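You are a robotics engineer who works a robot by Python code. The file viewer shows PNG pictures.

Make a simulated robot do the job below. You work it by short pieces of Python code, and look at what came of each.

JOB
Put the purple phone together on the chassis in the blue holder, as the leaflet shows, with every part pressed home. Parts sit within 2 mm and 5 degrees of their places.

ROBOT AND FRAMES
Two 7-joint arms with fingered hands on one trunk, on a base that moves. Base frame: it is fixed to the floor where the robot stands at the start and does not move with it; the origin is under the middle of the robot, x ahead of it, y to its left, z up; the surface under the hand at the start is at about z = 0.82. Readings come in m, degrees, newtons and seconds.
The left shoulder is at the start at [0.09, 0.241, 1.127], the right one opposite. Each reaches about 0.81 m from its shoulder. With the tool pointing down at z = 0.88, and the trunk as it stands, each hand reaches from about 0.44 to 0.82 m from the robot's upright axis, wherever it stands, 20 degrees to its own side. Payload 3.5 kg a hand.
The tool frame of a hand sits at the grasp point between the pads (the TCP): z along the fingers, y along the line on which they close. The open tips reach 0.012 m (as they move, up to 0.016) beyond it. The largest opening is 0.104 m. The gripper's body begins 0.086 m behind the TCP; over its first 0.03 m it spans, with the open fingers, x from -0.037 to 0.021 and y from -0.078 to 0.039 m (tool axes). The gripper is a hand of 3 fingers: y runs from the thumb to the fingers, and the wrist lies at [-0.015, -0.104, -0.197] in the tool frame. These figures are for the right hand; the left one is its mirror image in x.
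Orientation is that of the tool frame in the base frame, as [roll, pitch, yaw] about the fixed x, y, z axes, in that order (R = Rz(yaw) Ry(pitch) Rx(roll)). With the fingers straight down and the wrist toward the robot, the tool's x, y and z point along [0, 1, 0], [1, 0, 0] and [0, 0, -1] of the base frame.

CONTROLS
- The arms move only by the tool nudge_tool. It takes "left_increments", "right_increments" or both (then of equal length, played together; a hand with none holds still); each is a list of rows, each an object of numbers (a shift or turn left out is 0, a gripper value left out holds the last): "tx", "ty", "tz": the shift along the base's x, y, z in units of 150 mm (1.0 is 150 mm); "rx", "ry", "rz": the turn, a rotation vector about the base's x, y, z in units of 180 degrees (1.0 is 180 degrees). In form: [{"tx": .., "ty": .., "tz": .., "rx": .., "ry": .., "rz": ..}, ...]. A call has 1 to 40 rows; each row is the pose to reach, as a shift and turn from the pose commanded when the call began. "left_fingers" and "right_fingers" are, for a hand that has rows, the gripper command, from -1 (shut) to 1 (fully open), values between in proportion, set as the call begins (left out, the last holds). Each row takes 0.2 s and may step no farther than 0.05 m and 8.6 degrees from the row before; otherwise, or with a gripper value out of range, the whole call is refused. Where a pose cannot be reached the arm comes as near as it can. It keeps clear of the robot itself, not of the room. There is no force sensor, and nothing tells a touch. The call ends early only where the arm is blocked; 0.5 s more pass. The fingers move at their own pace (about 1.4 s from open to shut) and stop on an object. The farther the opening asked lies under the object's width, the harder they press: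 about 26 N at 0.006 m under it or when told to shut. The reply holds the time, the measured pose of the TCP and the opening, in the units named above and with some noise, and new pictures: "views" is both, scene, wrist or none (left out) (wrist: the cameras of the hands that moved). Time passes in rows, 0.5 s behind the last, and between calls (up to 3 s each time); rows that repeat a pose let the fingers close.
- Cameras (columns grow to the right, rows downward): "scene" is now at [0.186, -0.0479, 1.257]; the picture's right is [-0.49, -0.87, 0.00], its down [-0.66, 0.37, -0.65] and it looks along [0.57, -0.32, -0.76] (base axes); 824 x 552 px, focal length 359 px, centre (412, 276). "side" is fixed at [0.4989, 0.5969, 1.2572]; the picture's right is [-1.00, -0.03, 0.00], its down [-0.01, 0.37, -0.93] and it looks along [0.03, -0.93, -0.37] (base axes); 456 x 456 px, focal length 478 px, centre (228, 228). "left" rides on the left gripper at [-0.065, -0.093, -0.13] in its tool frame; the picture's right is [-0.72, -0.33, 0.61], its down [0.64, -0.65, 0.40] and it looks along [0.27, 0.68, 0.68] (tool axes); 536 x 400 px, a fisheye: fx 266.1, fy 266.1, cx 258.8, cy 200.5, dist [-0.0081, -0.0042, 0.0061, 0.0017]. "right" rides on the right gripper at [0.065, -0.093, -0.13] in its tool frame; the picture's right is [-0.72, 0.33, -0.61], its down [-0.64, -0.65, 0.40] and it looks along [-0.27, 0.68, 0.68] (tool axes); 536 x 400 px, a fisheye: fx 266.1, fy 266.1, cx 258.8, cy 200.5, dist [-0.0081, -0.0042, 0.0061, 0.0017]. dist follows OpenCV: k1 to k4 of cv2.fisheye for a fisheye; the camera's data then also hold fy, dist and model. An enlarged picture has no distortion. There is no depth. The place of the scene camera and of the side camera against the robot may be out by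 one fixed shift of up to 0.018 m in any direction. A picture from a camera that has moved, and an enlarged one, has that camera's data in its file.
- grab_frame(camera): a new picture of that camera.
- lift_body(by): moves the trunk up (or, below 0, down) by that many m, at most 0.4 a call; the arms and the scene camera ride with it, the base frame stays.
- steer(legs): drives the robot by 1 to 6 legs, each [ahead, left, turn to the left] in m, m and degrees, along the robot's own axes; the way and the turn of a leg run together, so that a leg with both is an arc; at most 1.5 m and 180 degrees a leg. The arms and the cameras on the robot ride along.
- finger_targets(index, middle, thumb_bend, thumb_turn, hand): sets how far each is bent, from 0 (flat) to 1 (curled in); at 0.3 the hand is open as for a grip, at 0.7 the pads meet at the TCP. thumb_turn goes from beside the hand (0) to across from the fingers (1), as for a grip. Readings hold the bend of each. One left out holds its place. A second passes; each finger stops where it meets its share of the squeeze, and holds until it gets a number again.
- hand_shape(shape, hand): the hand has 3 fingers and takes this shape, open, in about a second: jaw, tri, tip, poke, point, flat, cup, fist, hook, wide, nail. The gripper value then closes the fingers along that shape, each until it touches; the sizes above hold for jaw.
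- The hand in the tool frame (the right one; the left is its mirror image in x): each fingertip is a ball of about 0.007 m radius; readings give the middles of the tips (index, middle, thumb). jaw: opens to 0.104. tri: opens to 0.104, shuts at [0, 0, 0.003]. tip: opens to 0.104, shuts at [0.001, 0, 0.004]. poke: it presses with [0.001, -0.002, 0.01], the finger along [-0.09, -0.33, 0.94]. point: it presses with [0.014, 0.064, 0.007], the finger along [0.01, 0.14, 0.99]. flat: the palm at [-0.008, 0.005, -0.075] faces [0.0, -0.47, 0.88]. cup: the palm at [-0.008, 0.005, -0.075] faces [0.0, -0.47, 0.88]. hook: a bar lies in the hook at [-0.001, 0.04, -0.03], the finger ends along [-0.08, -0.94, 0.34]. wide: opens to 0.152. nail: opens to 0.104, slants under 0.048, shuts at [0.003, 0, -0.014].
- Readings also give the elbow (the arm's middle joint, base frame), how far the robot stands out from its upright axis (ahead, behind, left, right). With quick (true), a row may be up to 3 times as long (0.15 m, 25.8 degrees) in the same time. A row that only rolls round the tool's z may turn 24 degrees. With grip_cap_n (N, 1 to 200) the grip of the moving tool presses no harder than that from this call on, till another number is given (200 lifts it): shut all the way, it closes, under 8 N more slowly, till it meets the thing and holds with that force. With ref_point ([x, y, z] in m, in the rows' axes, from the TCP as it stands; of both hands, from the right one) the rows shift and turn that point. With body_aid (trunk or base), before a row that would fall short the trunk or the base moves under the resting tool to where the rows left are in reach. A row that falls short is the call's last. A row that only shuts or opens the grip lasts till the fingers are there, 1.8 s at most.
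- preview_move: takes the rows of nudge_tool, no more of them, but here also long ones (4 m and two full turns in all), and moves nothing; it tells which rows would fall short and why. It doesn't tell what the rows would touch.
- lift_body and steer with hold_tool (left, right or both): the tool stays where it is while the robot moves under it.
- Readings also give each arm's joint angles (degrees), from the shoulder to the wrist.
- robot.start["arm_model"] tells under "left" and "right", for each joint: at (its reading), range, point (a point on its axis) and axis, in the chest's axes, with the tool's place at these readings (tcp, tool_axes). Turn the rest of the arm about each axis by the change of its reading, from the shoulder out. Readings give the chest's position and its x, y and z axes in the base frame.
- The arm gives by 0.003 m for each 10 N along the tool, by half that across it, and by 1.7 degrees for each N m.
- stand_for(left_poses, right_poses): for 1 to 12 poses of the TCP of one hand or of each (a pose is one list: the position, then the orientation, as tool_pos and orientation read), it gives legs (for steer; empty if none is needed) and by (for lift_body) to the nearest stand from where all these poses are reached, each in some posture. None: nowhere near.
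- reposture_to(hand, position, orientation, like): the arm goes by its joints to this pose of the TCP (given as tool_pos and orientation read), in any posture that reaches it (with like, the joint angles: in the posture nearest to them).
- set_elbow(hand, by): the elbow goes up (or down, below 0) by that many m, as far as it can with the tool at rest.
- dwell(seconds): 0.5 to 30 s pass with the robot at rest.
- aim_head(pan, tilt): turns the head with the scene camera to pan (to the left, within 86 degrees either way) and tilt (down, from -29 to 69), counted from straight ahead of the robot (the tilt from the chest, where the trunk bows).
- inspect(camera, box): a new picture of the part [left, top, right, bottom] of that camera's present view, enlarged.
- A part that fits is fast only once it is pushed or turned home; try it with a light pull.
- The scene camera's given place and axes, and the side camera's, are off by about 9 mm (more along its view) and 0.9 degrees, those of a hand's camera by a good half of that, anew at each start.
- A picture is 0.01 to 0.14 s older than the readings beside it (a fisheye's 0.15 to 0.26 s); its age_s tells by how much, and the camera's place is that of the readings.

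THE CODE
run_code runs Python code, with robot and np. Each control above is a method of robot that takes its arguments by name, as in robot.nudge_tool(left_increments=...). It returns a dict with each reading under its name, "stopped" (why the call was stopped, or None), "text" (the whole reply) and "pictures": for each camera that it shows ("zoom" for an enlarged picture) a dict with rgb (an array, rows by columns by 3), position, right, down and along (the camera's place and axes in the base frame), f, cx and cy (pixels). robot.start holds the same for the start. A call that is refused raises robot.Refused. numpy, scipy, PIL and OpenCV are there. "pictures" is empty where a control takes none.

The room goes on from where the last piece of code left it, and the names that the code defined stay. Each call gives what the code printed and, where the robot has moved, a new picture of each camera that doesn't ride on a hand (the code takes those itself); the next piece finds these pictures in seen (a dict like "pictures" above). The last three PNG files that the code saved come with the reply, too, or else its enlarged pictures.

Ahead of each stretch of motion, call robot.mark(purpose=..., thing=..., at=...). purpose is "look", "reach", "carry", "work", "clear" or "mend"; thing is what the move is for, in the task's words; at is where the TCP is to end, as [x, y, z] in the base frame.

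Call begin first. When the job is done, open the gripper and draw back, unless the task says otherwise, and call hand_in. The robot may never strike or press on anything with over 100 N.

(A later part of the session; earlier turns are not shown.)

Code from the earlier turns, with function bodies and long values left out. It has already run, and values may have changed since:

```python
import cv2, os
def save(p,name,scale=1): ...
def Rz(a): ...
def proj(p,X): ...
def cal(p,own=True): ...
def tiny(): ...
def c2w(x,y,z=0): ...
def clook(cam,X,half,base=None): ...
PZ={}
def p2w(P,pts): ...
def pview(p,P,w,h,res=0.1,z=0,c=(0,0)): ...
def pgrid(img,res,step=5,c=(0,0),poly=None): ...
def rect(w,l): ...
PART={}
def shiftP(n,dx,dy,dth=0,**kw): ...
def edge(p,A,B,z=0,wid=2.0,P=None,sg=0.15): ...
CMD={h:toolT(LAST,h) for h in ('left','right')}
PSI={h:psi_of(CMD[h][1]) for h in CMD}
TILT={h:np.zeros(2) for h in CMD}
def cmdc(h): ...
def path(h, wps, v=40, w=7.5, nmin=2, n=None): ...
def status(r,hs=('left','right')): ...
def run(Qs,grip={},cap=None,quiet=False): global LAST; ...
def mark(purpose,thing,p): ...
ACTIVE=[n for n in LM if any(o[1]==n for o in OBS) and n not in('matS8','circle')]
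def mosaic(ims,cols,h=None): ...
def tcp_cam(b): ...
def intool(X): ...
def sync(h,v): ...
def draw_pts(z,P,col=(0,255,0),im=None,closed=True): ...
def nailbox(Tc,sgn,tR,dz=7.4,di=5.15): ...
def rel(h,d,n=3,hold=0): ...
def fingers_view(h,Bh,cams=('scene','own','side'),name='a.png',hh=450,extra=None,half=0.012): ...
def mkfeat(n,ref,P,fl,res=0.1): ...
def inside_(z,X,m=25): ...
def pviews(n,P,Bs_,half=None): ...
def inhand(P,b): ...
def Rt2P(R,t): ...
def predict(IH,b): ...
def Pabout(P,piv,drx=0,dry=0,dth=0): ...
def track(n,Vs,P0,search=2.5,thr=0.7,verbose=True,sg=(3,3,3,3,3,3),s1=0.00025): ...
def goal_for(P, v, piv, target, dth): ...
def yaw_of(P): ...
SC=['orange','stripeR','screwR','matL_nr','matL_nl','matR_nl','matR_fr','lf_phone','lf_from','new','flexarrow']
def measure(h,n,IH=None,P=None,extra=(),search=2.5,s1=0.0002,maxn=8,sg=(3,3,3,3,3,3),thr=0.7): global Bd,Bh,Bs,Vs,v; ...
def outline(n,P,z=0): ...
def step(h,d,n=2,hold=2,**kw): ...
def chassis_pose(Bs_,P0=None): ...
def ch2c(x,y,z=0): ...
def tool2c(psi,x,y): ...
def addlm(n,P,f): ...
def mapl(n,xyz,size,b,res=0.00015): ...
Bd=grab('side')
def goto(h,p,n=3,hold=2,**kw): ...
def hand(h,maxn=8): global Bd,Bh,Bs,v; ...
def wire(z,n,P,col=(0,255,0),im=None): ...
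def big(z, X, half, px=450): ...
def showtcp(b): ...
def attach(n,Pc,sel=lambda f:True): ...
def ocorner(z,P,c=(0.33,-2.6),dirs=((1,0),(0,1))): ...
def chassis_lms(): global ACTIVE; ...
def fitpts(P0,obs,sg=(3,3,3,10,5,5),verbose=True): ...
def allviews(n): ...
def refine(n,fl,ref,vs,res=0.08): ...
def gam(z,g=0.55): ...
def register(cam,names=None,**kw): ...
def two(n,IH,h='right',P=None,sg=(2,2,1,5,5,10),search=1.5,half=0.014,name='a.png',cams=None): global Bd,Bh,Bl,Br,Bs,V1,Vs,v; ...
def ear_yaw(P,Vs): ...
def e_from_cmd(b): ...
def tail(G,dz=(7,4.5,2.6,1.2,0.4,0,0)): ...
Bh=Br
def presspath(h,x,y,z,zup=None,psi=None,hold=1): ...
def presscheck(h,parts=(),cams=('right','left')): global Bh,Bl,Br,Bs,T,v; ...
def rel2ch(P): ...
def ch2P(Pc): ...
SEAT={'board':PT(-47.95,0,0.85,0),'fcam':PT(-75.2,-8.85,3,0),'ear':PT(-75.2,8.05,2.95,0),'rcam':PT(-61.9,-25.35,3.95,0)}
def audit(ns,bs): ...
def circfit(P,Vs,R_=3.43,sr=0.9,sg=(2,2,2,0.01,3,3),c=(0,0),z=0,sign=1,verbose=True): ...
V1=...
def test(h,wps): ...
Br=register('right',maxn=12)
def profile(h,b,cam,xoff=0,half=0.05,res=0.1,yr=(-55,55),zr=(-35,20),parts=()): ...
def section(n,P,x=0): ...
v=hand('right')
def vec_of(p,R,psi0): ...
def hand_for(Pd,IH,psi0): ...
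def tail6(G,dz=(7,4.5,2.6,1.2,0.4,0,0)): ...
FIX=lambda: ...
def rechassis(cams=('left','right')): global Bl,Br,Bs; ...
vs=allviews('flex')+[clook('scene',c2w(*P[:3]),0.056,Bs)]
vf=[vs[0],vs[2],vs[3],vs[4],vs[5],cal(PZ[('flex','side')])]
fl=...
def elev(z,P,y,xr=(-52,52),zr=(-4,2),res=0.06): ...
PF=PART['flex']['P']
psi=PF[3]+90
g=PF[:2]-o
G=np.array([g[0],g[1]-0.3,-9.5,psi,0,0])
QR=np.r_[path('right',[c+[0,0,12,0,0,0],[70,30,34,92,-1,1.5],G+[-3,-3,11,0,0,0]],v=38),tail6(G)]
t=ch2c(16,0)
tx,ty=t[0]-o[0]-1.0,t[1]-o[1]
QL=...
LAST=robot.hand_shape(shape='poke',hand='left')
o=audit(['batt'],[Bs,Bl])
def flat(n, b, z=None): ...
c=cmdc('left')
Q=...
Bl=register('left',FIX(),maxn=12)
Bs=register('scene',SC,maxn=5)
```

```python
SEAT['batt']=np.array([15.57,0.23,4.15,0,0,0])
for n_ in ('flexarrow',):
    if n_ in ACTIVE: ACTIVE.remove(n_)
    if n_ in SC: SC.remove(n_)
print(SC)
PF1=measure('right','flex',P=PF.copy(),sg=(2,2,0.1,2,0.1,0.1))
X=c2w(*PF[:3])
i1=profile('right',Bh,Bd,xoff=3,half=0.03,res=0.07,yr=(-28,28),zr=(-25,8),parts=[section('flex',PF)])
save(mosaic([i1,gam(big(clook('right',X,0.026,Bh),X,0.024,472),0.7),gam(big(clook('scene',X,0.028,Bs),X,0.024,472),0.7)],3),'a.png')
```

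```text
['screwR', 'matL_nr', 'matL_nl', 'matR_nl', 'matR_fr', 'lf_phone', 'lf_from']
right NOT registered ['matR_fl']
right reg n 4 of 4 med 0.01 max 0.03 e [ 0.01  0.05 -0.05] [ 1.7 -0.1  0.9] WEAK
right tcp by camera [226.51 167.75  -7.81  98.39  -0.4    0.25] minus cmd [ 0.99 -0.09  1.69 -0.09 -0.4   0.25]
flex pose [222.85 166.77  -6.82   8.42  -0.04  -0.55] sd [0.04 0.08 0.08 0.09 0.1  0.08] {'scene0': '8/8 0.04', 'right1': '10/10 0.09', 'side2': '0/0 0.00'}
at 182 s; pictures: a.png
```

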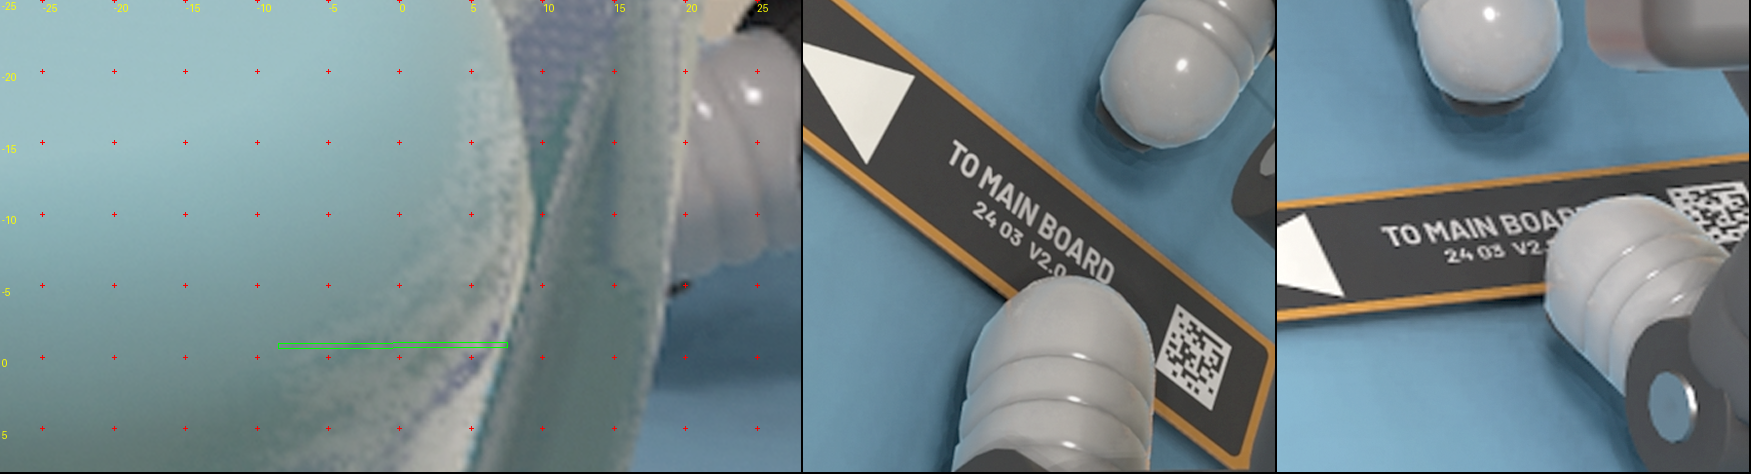

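```python
gg=g+Rz(PF[3])[:2,:2]@np.array([2.0,0])
d=np.r_[gg[0]-v[0],gg[1]-v[1],-15.9-v[2]]; print(d)
QR=rel('right',d,n=5,hold=2)
t=ch2c(-29.4,23.3); o=tool2c(0,-2.7,0.5); tx,ty=t[0]-o[0]-2.0,t[1]-o[1]-1.2
c=cmdc('left')
QL=np.r_[path('left',[[c[0],c[1]+1,19,0],[c[0]-20,c[1]+12,25,0],[tx,ty,22,0]],v=14),[[tx,ty,z,0,0,0] for z in (18.5,15.5,13,11.4,11,11,11)]]
mark('work','battery plug',[tx,ty,15])
r=run({'left':QL,'right':QR})
Bl=register('left',FIX(),maxn=12); vl=showtcp(Bl)
PF1=measure('right','flex',P=PF.copy(),sg=(2,2,0.1,2,0.1,0.1))
X=c2w(*PF[:3]); X2=c2w(t[0],t[1],6)
save(mosaic([gam(big(clook('right',X,0.026,Bh),X,0.022,440),0.7),gam(big(clook('scene',X,0.028,Bs),X,0.022,440),0.7),gam(big(clook('left',X2,0.02,Bl),X2,0.018,440),0.7),gam(big(clook('scene',X2,0.02,Bs),X2,0.018,440),0.7)],4),'a.png')
```

```text
[ 0.991   0.6837 -8.088 ]
left tcp [-27.9  24.2  13.5] psi 0.0 cmd [-31.6  24.3  11.    0.    0.    0. ] w 0.0 tips [[-2.4, 0.8, 3.0], [9.6, -3.1, -46.5], [-5.9, -3.1, -40.6]] bend [0.71, 0.93, 1.0, 1.0] q [82.0, 33.0, -79.0, 96.0, 94.0, -60.0, -35.0]
right tcp [228.7 167.6 -17. ] psi 98.4 cmd [226.5 168.5 -17.6  98.5   0.    0. ] w 20.0 tips [[3.3, 17.1, -13.8], [-8.4, -3.2, -46.9], [1.3, -18.8, -14.5]] bend [0.72, 0.93, 0.5, 1.0] q [83.0, 43.0, -85.0, 90.0, 50.0, -56.0, 50.0]
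t 185.2 stopped None chest [0.0853, -0.127, 1.1329]
left reg n 4 of 14 med 0.09 max 0.18 e [ 0.19 -0.18 -0.1 ] [ 2.7  2.6 -0.5] WEAK
left reg n 17 of 21 med 0.06 max 0.29 e [ 0.04 -0.07 -0.02] [-1.5 -1.6  0.5] 
left tcp by camera [-29.02  24.55  14.09   0.04   0.26  -0.14] minus cmd [ 2.57  0.22  3.09  0.04  0.26 -0.14]
right NOT registered ['matR_fl']
right reg n 4 of 4 med 0.03 max 0.03 e [ 0.   -0.01  0.03] [ 0.8 -0.3  0.3] WEAK
right tcp by camera [227.85 167.53 -14.85  98.41  -0.33   0.27] minus cmd [ 1.33 -0.99  2.74 -0.07 -0.33  0.27]
flex pose [222.87 166.74  -6.81   8.4   -0.04  -0.56] sd [0.04 0.08 0.09 0.11 0.1  0.08] {'scene0': '9/9 0.07', 'right1': '9/9 0.10', 'side2': '0/0 0.00'}
at 185 s; pictures: scene, side, a.png
```

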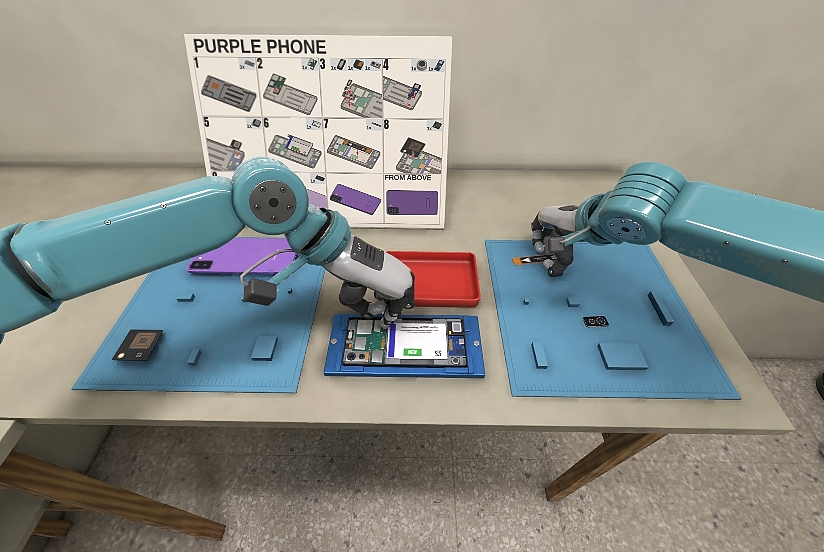

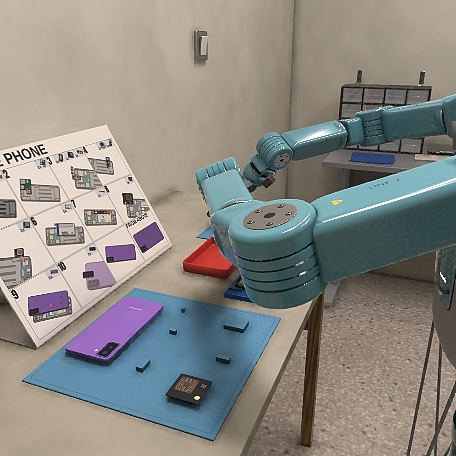

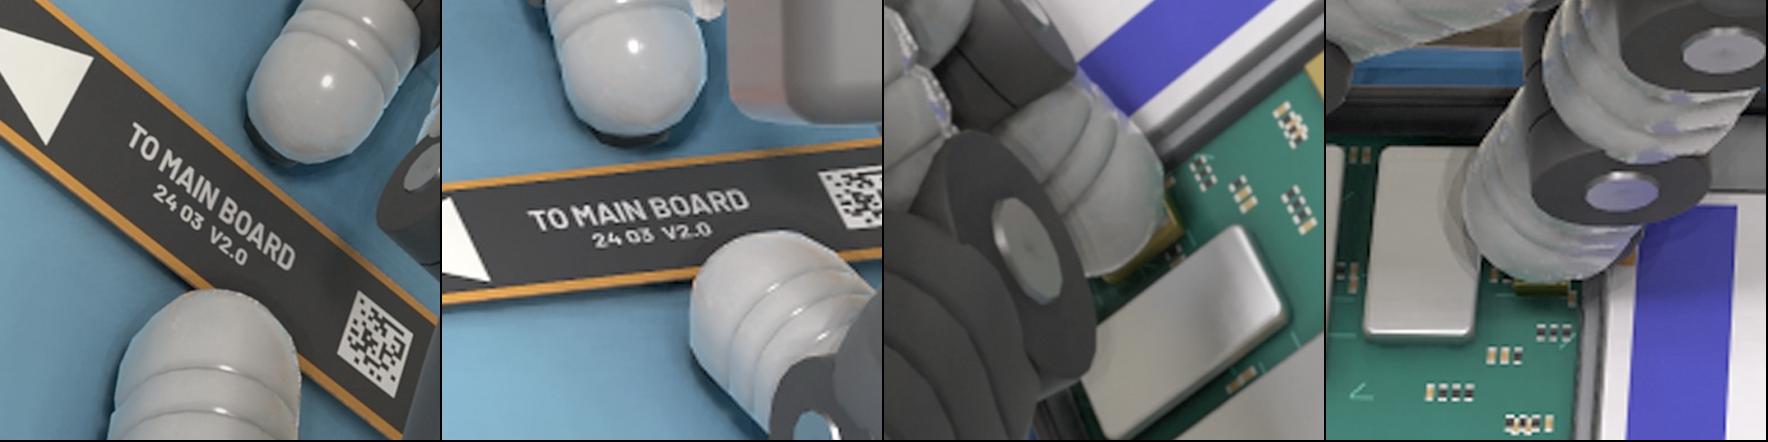

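```python
c=cmdc('left')
QL=path('left',[[c[0],c[1],22,0],[-70,18,36,0],[-150,8,42,0]],v=26)
mark('reach','flex cable',[gg[0],gg[1],-15])
r=run({'left':QL,'right':np.repeat([cmdc('right')],3,0)},{'right':0},cap=4)
P1=measure('right','flex',P=PF.copy(),search=3,sg=(3,3,2,4,6,3))
X=c2w(*P1[:3])
Bl=register('left',FIX(),maxn=12)
i1=profile('right',Bh,Bl,xoff=3,half=0.03,res=0.07,yr=(-24,24),zr=(-24,7),parts=[section('flex',P1,3)])
save(mosaic([i1,wire(gam(big(clook('right',X,0.026,Bh),X,0.022,443),0.7),'flex',P1),wire(gam(big(clook('scene',X,0.028,Bs),X,0.022,443),0.7),'flex',P1)],3),'a.png')
```

```text
left tcp [-148.6    6.7   42.6] psi 0.0 cmd [-150.    8.   42.    0.    0.    0.] w 0.0 tips [[-2.4, 0.8, 3.0], [9.6, -3.1, -46.5], [-5.9, -3.1, -40.6]] bend [0.71, 0.93, 1.0, 1.0] q [81.0, 53.0, -74.0, 104.0, 104.0, -65.0, -47.0]
right tcp [227.9 169.  -16.1] psi 98.8 cmd [226.5 168.5 -17.6  98.5   0.    0. ] w 9.6 tips [[3.4, 11.1, -13.8], [-8.9, -3.3, -54.3], [3.3, -14.4, -14.0]] bend [0.74, 0.97, 0.5, 1.0] q [83.0, 43.0, -85.0, 89.0, 50.0, -55.0, 49.0]
t 187.3 stopped None chest [0.086, -0.1278, 1.1342]
right NOT registered []
right reg n 4 of 4 med 0.02 max 0.03 e [ 0.05 -0.   -0.07] [ 0.8 -1.  -0.2] WEAK
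right tcp by camera [227.66 168.22 -14.62  98.91  -0.22   0.32] minus cmd [ 1.15 -0.3   2.97  0.44 -0.22  0.32]
flex pose [222.79 165.12  -6.93   7.25  -0.43  -0.67] sd [0.07 0.15 0.16 0.15 0.68 0.16] {'scene0': '8/8 0.06', 'right1': '8/8 0.09', 'side2': '0/0 0.00'}
left reg n 17 of 22 med 0.10 max 0.21 e [ 0.02 -0.11  0.01] [-2.  -0.3  0.7]
at 187 s; pictures: scene, side, a.png
```

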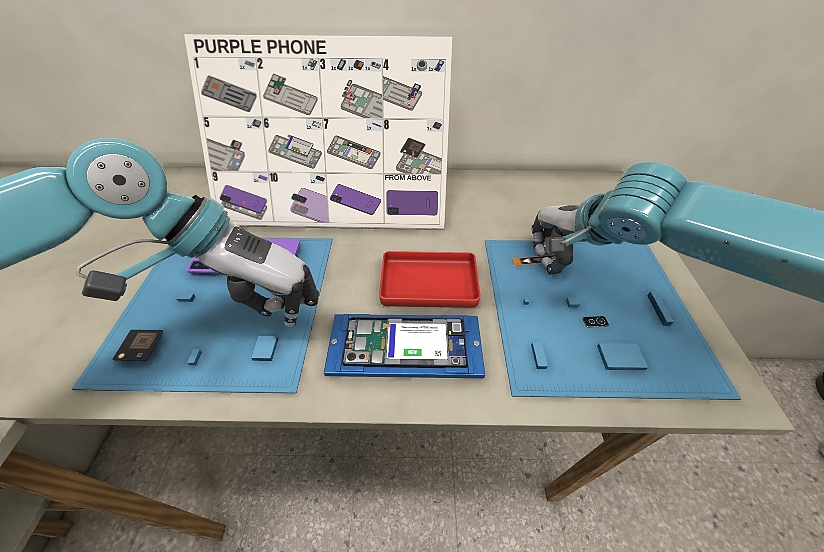

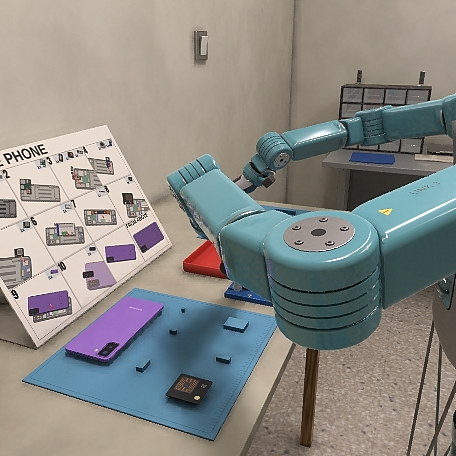

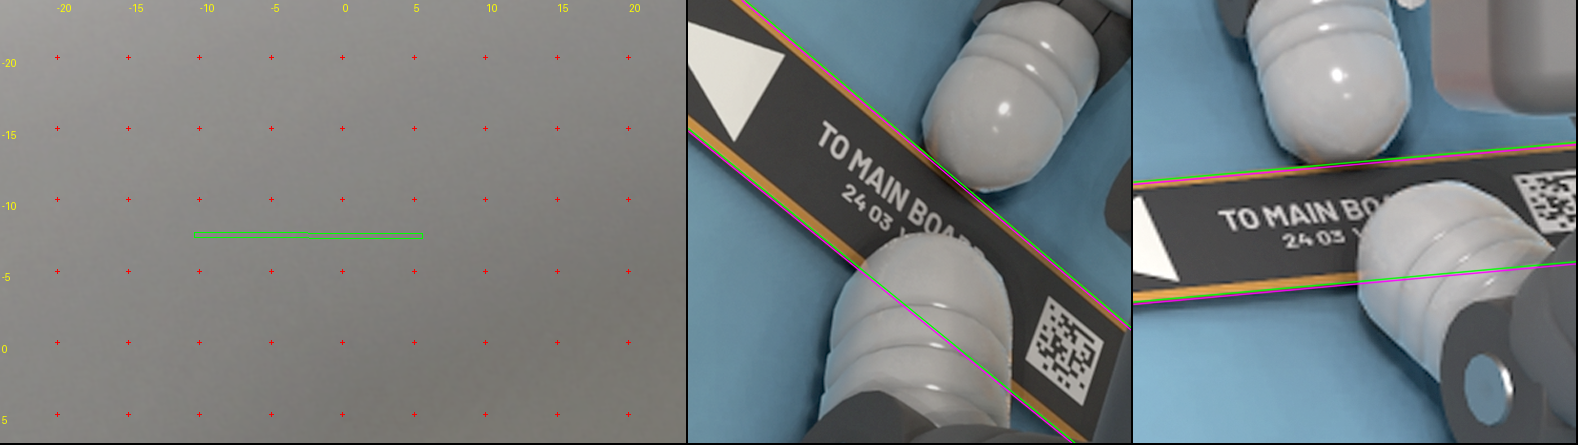

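```python
IH=inhand(P1,Bh); v2=v.copy()
SEAT['batt']=flat('batt',Bs); SEAT['spk']=flat('spk',Bs)
attach('batt',SEAT['batt'],lambda f:f['p'][1]>18 or f['p'][1]<-17)
attach('spk',SEAT['spk'],lambda f:f['size']>0.0043)
chassis_lms(); Pq=PART['chassis']['P']
zL=clook('scene',c2w(-48,0,0),0.042,Bs); zR=clook('scene',c2w(52,0,0),0.042,Bs)
e=lambda z,A,B,zz:edge(z,np.array(A,float),np.array(B,float),zz,2.5,Pq).round(2)
print('main socket',e(zL,(-33.3,-6),(-31,-6),2.9),e(zL,(-29,-3),(-27,-3),2.9),e(zL,(-30,2),(-30,4.6),2.9),e(zL,(-30,-11.5),(-30,-13.1),2.9))
print('sub socket',e(zR,(58.1,-6),(60,-6),1.9),e(zR,(62.3,-6),(64.3,-6),1.9),e(zR,(61,2),(61,4.0),1.9),e(zR,(61,-11.5),(61,-13.6),1.9))
save(mosaic([pgrid(gam({'rgb':pview(zL,Pq,66,78,0.08,z=2.9,c=(-52,0))},0.8)['rgb'],0.08,5,c=(-52,0)),pgrid(gam({'rgb':pview(zR,Pq,40,78,0.08,z=1.9,c=(64,0))},0.8)['rgb'],0.08,5,c=(64,0))],2),'a.png')
```

```text
chassis [ 0.26 -0.37  0.05] batt [15.57  0.24  0.01] 15
chassis [ 0.25 -0.37  0.05] spk [68.52 20.17 -0.1 ] 10
main socket [-31.91  -6.  ] [-27.6  -3. ] [-30.     2.86] [-30.   -12.76]
sub socket [58.87 -6.  ] [63.19 -6.  ] [61.    2.92] [ 61.   -12.96]
at 187 s; pictures: a.png
```

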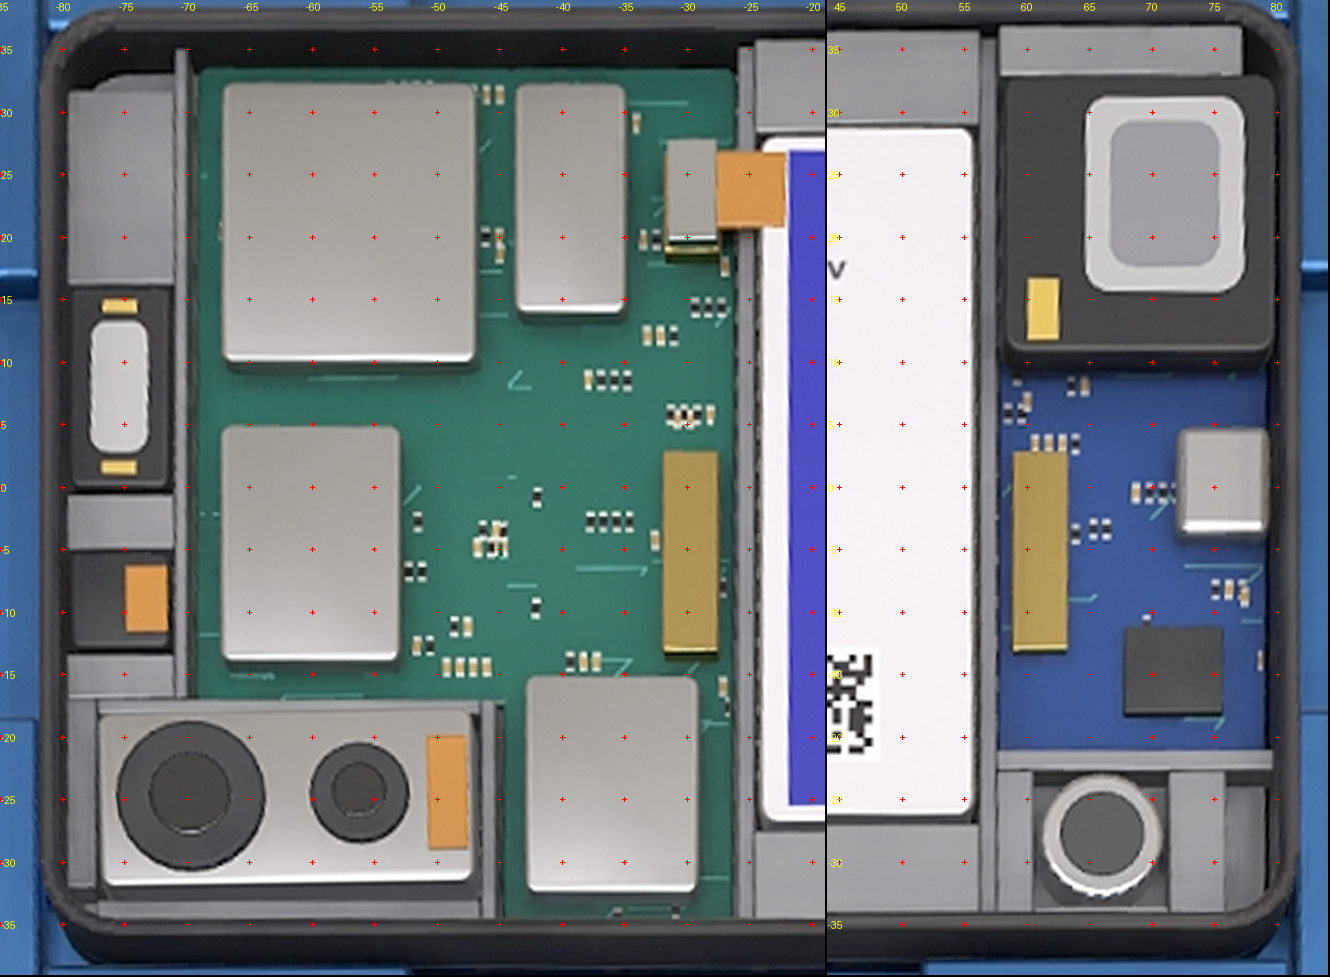

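```python
SEAT['flex']=np.array([15.65,-5.0,4.52,0,0,0])
dth=PART['chassis']['P'][3]-P1[3]; TG=ch2c(15.65,-5.0)
Gt=goal_for(P1,v2,[0,0,0],[TG[0],TG[1],13.0],dth); print(Gt)
G=np.r_[Gt-np.array([1.2,0.4,1.3,0.25]),0,0]; c=cmdc('right')
Q0=np.array([c+[0,0,dz,0,0,0] for dz in (2.5,8,16)])
sv=(CMD['right'],PSI['right'],TILT['right'].copy()); sync('right',Q0[-1])
Q1=path('right',[[212,150,16,98],[120,70,28,94],G+[3,3,11,0,0,0]],v=34)
CMD['right'],PSI['right'],TILT['right']=sv
Q=np.r_[Q0,Q1,tail6(G)]; print(len(Q))
mark('carry','flex cable',[G[0],G[1],-1.5])
r=run({'right':Q})
P3=two('flex',IH,'right',half=0.052,cams=('right','left'),search=4,sg=(3,3,2,4,8,8)); print('rel',rel2ch(P3).round(2))
```

```text
[21.1283 -2.8874  5.3086 91.713 ]
21
right tcp [21.3 -3.3  4.2] psi 91.8 cmd [19.9 -3.3  4.  91.5  0.   0. ] w 9.1 tips [[3.4, 11.1, -13.8], [-8.9, -3.3, -54.3], [3.3, -14.4, -14.0]] bend [0.74, 0.97, 0.5, 1.0] q [82.0, 17.0, -90.0, 116.0, 34.0, -97.0, 94.0]
t 191.5 stopped None chest [0.0861, -0.1277, 1.1309]
right tcp by camera [21.03 -3.32  5.83 91.86 -0.07  0.19] minus cmd [ 1.1  -0.03  1.82  0.4  -0.07  0.19]
predicted [15.8  -5.82 13.5   0.2  -0.31 -0.82]
flex pose [15.72 -5.98 13.39 -0.02 -0.74 -0.14] sd [0.04 0.04 0.05 0.09 0.76 0.1 ] {'right0': '8/8 0.09', 'left1': '8/10 0.11'}
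rel [15.44 -5.63 13.48 -0.07 -0.73 -0.24]
at 192 s; pictures: scene, side, a.png
```

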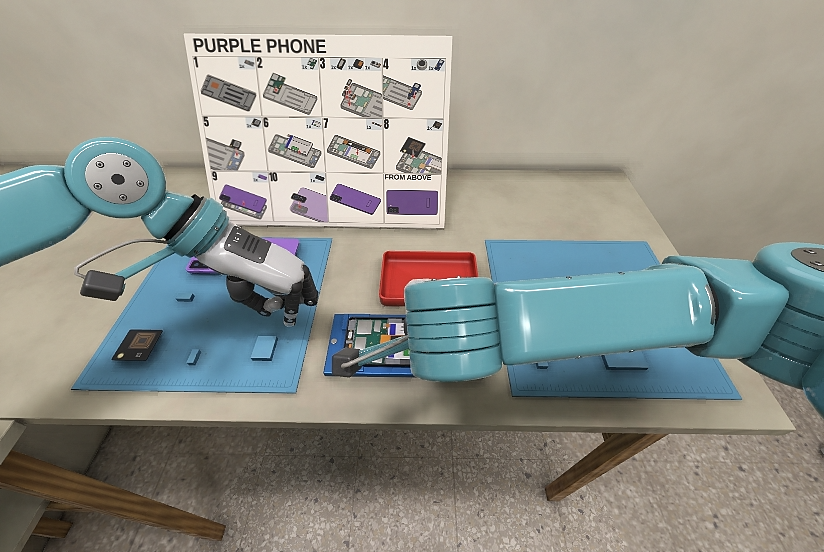

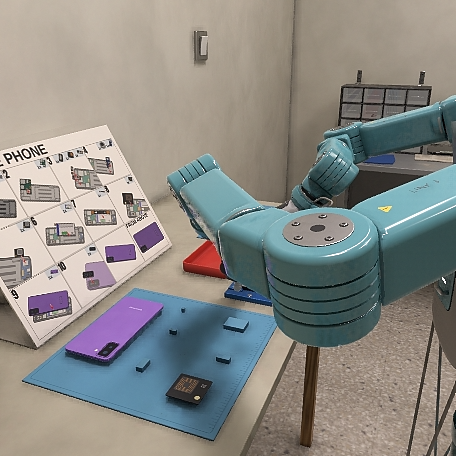

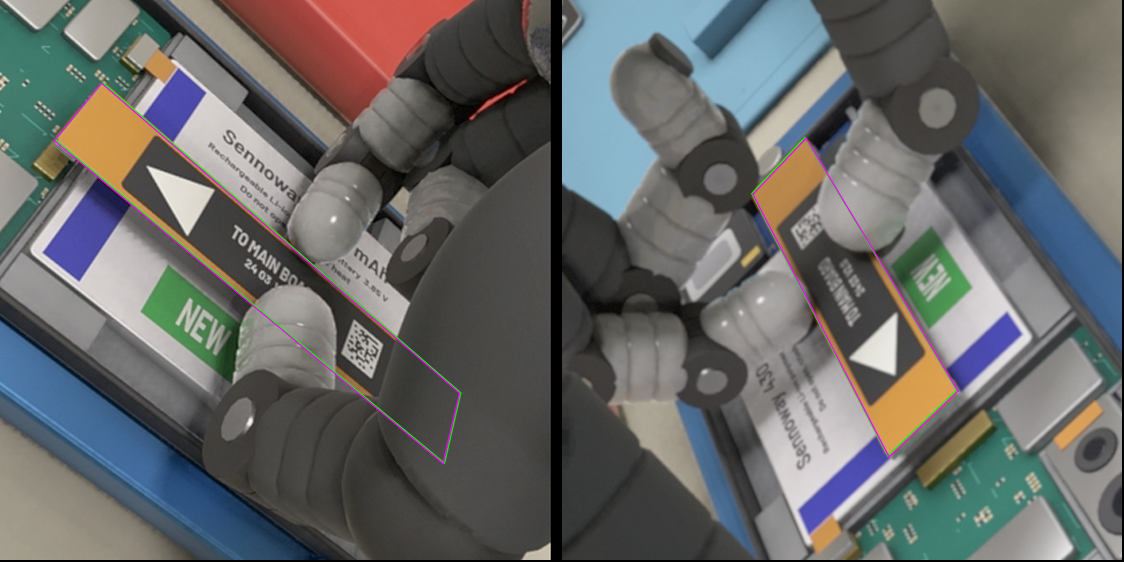

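```python
IH=inhand(P3,Br)
c=cmdc('right'); d=np.array([0.2,0.45,-6.4,0.05,0,0])
Q=np.array([c+d*np.array([a,a,b,a,0,0]) for a,b in ((0.4,0.2),(0.8,0.5),(1,0.75),(1,0.92),(1,1),(1,1),(1,1))])
r=run({'right':Q},quiet=True)
P4=two('flex',IH,'right',half=0.052,cams=('right','left'),search=2,sg=(2,2,2,2,3,3)); print('rel',rel2ch(P4).round(2))
```

```text
right tcp by camera [20.89 -2.32 -0.68 91.86 -0.07  0.19] minus cmd [ 0.76  0.52  1.71  0.35 -0.07  0.19]
predicted [15.58 -4.98  6.89 -0.02 -0.74 -0.15]
flex pose [15.58 -4.96  6.86 -0.03 -0.81 -0.14] sd [0.04 0.04 0.05 0.09 0.74 0.1 ] {'right0': '8/8 0.08', 'left1': '8/10 0.11'}
rel [15.31 -4.6   6.94 -0.08 -0.8  -0.24]
at 193 s; pictures: scene, side, a.png
```

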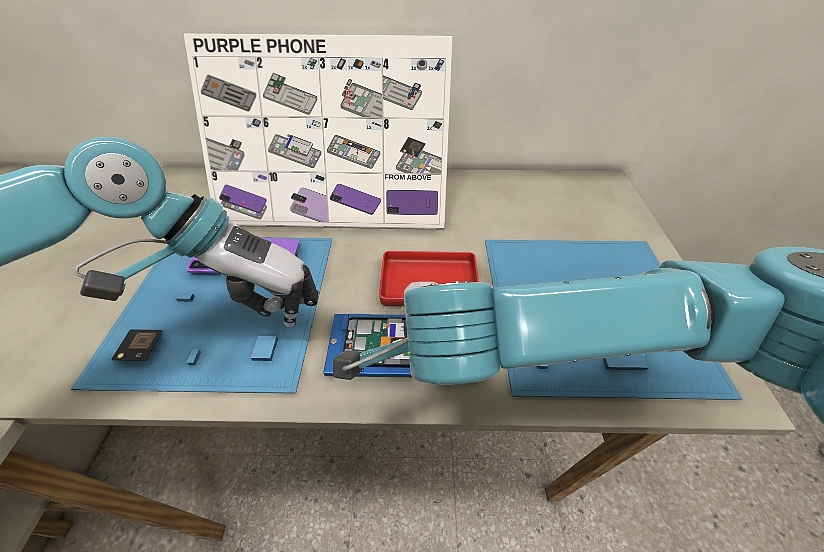

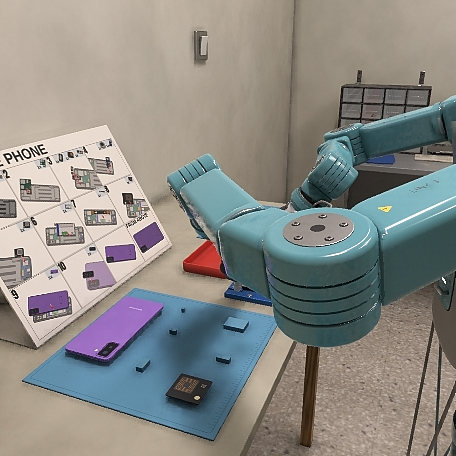

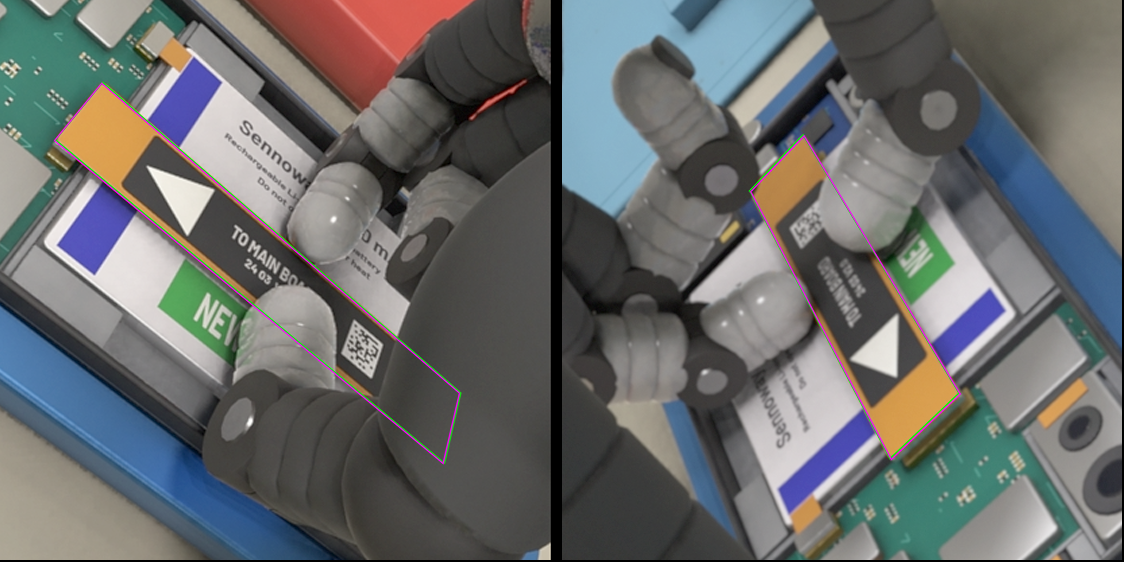

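```python
r=step('right',[0.3,-0.3,-0.6],n=1,hold=2)
P4=two('flex',IH,'right',half=0.052,cams=('right','left'),search=2,sg=(2,2,2,2,3,3)); a=rel2ch(P4); print('rel',a.round(2))
if np.abs(a[:2]-SEAT['flex'][:2]).max()<0.7 and abs(a[3])<0.7:
    mark('clear','flex cable',[21,-3,30])
    r=step('right',[0,0,0],n=1,hold=3,grip={'right':20},cap=200)
    P5=two('flex',IH,'right',P=ch2P(SEAT['flex']),half=0.052,cams=('right','left'),search=3,sg=(2,2,2,2,3,3)); print('rel',rel2ch(P5).round(2))
```

```text
right tcp by camera [21.74 -3.25 -1.35 91.88 -0.03  0.22] minus cmd [ 1.31 -0.11  1.64  0.37 -0.03  0.22]
predicted [16.44 -5.92  6.22 -0.   -0.7  -0.11]
flex pose [16.41 -5.95  6.35  0.09 -0.9  -0.06] sd [0.04 0.04 0.05 0.09 0.77 0.1 ] {'right0': '8/8 0.08', 'left1': '9/10 0.16'}
rel [16.14 -5.59  6.44  0.04 -0.9  -0.16]
right tcp by camera [21.85 -3.38 -1.59 91.85 -0.07  0.19] minus cmd [ 1.42 -0.24  1.4   0.34 -0.07  0.19]
flex pose [15.92 -5.82  4.77 -0.7  -2.65  0.41] sd [0.1  0.06 0.1  0.12 1.   0.17] {'right0': '1/4 0.40', 'left1': '3/3 0.06'}
rel [15.66 -5.47  4.86 -0.75 -2.65  0.31]
at 196 s; pictures: scene, side, a.png
```

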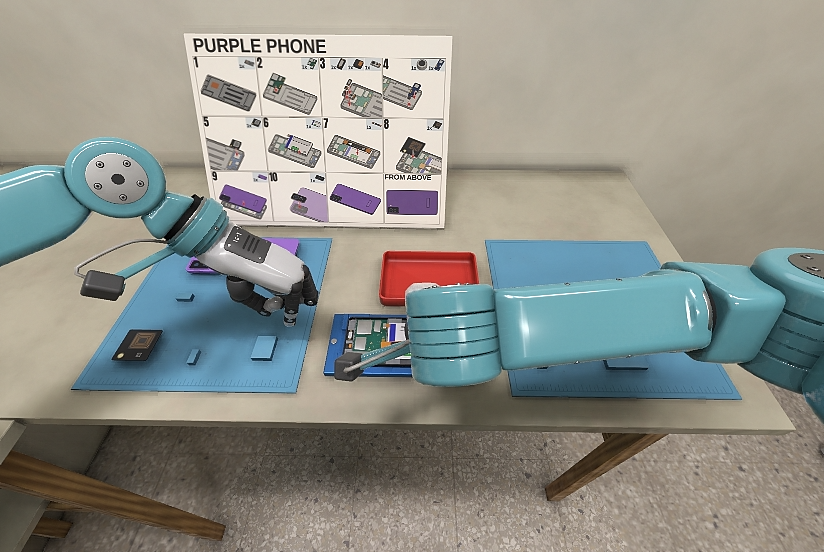

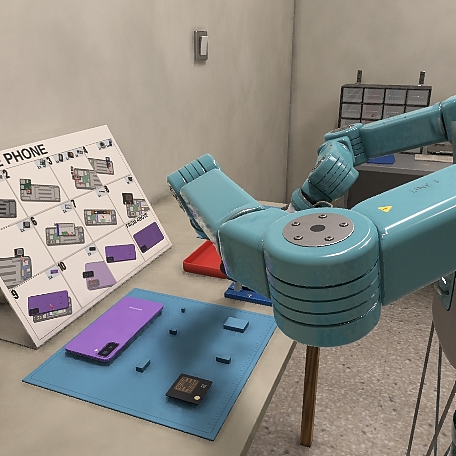

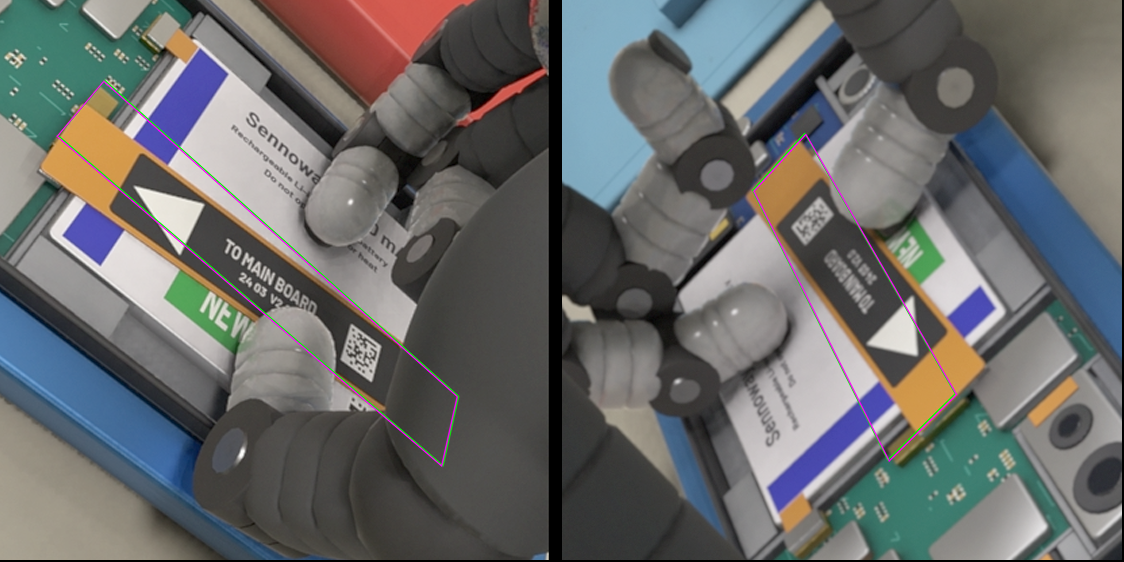

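```python
P5=two('flex',IH,'right',P=ch2P(np.array([16,-9.5,5.5,4.5,0,0])),half=0.052,cams=('right','left'),search=4,sg=(4,4,2,4,8,3)); print('rel',rel2ch(P5).round(2))
P5=two('flex',IH,'right',P=P5,half=0.052,cams=('right','left'),search=1.5,sg=(4,4,2,4,8,3)); print('rel',rel2ch(P5).round(2))
status(LAST,['right'])
i1=profile('right',Bh,Bl,xoff=3,half=0.03,res=0.06,yr=(-30,25),zr=(-22,6),parts=[section('flex',P5,3)])
X=p2w(P5,[-45,0,-1])[0]; X2=p2w(P5,[3,-6,0])[0]
save(mosaic([wire(V1[0],'flex',P5),wire(V1[1],'flex',P5),i1,gam(big(clook('right',X,0.018,Br),X,0.016,467),0.7),gam(big(clook('left',X2,0.018,Bl),X2,0.014,467),0.7)],3),'a.png')
```

```text
right tcp by camera [21.85 -3.37 -1.59 91.85 -0.07  0.19] minus cmd [ 1.42 -0.23  1.4   0.34 -0.07  0.19]
flex pose [16.   -8.38  4.83  4.47 -1.1   0.2 ] sd [0.04 0.03 0.05 0.08 0.72 0.1 ] {'right0': '8/9 0.08', 'left1': '10/11 0.17'}
rel [15.73 -8.03  4.92  4.42 -1.11  0.1 ]
right tcp by camera [21.85 -3.37 -1.59 91.85 -0.07  0.19] minus cmd [ 1.42 -0.23  1.4   0.34 -0.07  0.19]
flex pose [16.04 -8.38  4.75  4.42 -1.23  0.18] sd [0.04 0.04 0.05 0.08 0.71 0.1 ] {'right0': '9/9 0.09', 'left1': '9/11 0.17'}
rel [15.77 -8.02  4.83  4.37 -1.23  0.08]
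right tcp [21.7 -3.6 -4.1] psi 91.8 cmd [20.4 -3.1 -3.  91.5  0.   0. ] w 19.2 tips [[3.5, 15.8, -13.8], [-8.9, -3.3, -54.3], [3.9, -18.4, -15.2]] bend [0.72, 0.97, 0.5, 1.0] q [81.0, 17.0, -91.0, 116.0, 33.0, -96.0, 94.0]
t 195.5 stopped None chest [0.0861, -0.1277, 1.1309]
at 196 s; pictures: a.png
```

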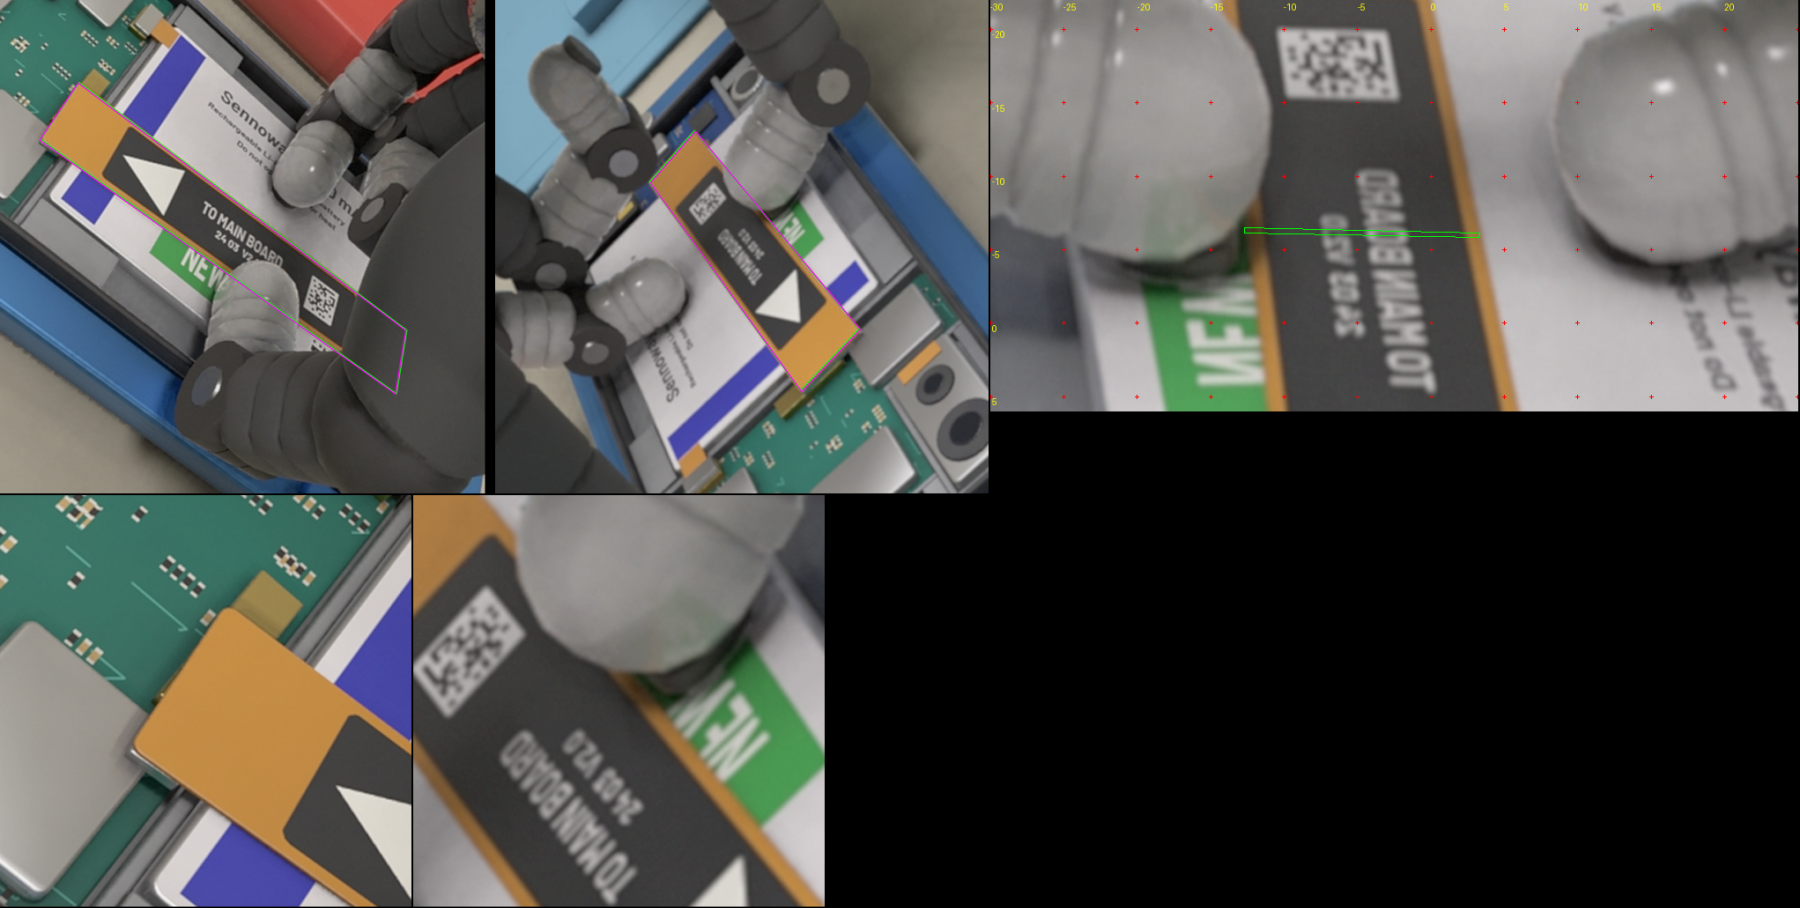

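```python
mark('mend','flex cable',[21.5,-2.6,-2])
r=step('right',[0,0,-0.7],n=1,hold=1)
r=step('right',[0,0,0],n=1,hold=3,grip={'right':0},cap=3); status(r,['right'])
P5=two('flex',IH,'right',P=ch2P(np.array([16,-5.8,4.9,0.5,0,0])),half=0.052,cams=('right','left'),search=4,sg=(4,4,2,4,8,3)); print('rel',rel2ch(P5).round(2))
i1=profile('right',Bh,Bl,xoff=3,half=0.03,res=0.06,yr=(-22,18),zr=(-22,6),parts=[section('flex',P5,3)])
save(mosaic([wire(V1[0],'flex',P5),wire(V1[1],'flex',P5),i1],3),'a.png')
```

```text
right tcp [21.8 -3.1 -4.2] psi 91.8 cmd [20.4 -3.1 -3.7 91.5  0.   0. ] w 11.0 tips [[3.2, 11.1, -14.3], [-9.2, -3.3, -50.6], [1.9, -14.5, -15.5]] bend [0.74, 0.96, 0.5, 1.0] q [81.0, 17.0, -91.0, 116.0, 33.0, -96.0, 94.0]
t 197.2 stopped None chest [0.0861, -0.1276, 1.1309]
right tcp by camera [21.89 -2.84 -1.96 91.82 -0.04  0.22] minus cmd [ 1.46  0.3   1.73  0.31 -0.04  0.22]
flex pose [15.93 -5.59  4.95  6.16 -1.05  0.21] sd [0.04 0.04 0.05 0.08 0.72 0.09] {'right0': '8/9 0.08', 'left1': '9/11 0.19'}
rel [15.67 -5.23  5.03  6.11 -1.05  0.11]
at 197 s; pictures: scene, side, a.png
```

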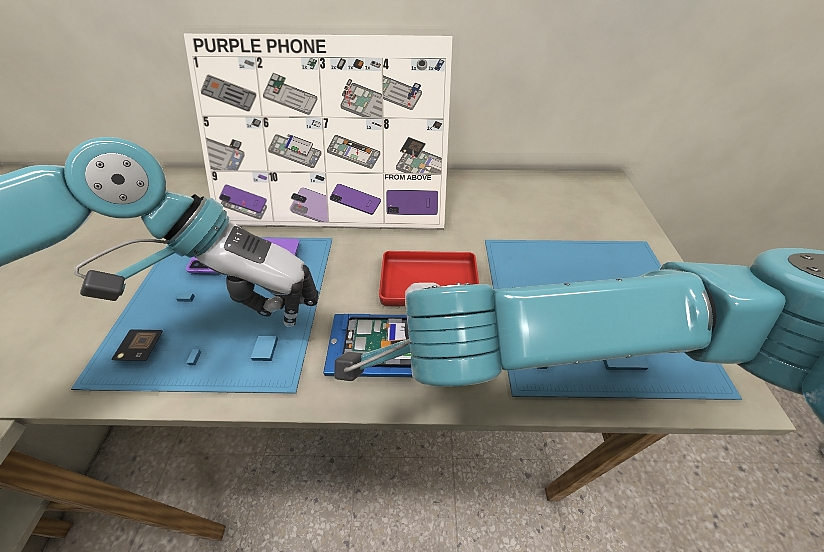

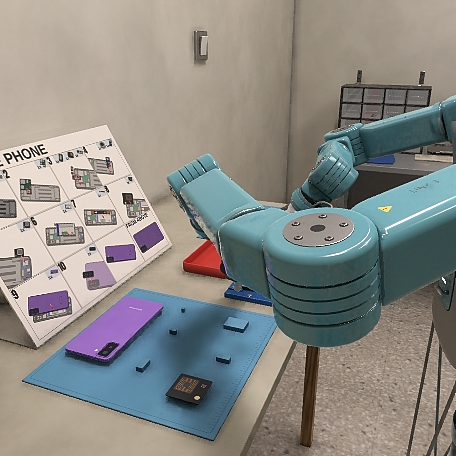

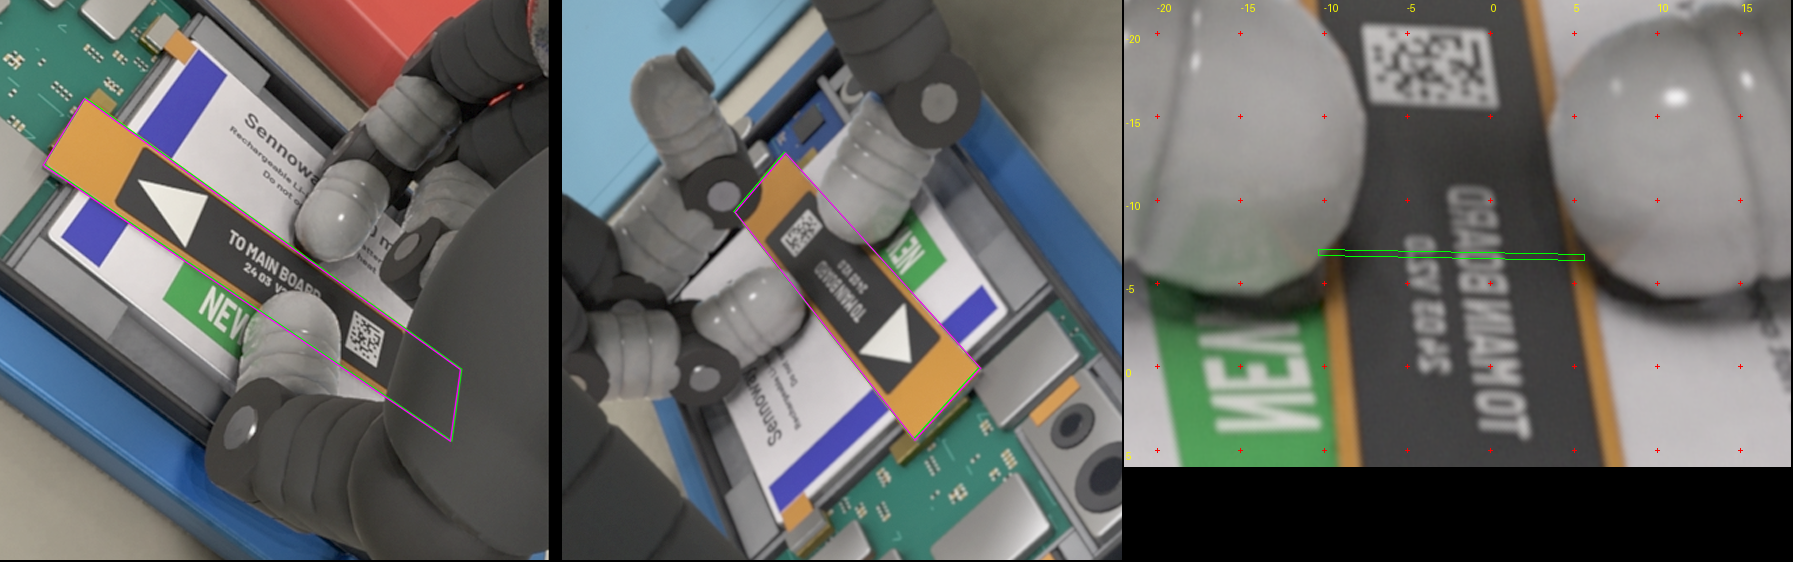

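```python
IH=inhand(P5,Br); a=rel2ch(P5)
Gt=hand_for(ch2P(np.array([15.65,-5.0,a[2]+0.3,0,a[4],a[5]])),IH,90); d=Gt-v; d[4:]=0; print(d.round(2))
r=step('right',d,n=4,hold=2)
P5=two('flex',IH,'right',half=0.052,cams=('right','left'),search=3,sg=(4,4,2,4,8,3)); print('rel',rel2ch(P5).round(2))
```

```text
[ 0.24 -0.42  0.3  -6.11  0.    0.  ]
right tcp by camera [20.53 -3.7  -1.41 85.81 -0.41  0.36] minus cmd [-0.14 -0.15  1.98  0.4  -0.41  0.36]
predicted [14.33 -5.77  5.53  0.14 -1.45  0.34]
flex pose [15.96 -5.56  4.93  6.07 -1.32  0.08] sd [0.05 0.04 0.06 0.08 0.81 0.11] {'right0': '7/7 0.08', 'left1': '7/8 0.15'}
rel [15.69 -5.2   5.01  6.02 -1.33 -0.02]
at 199 s; pictures: scene, side, a.png
```

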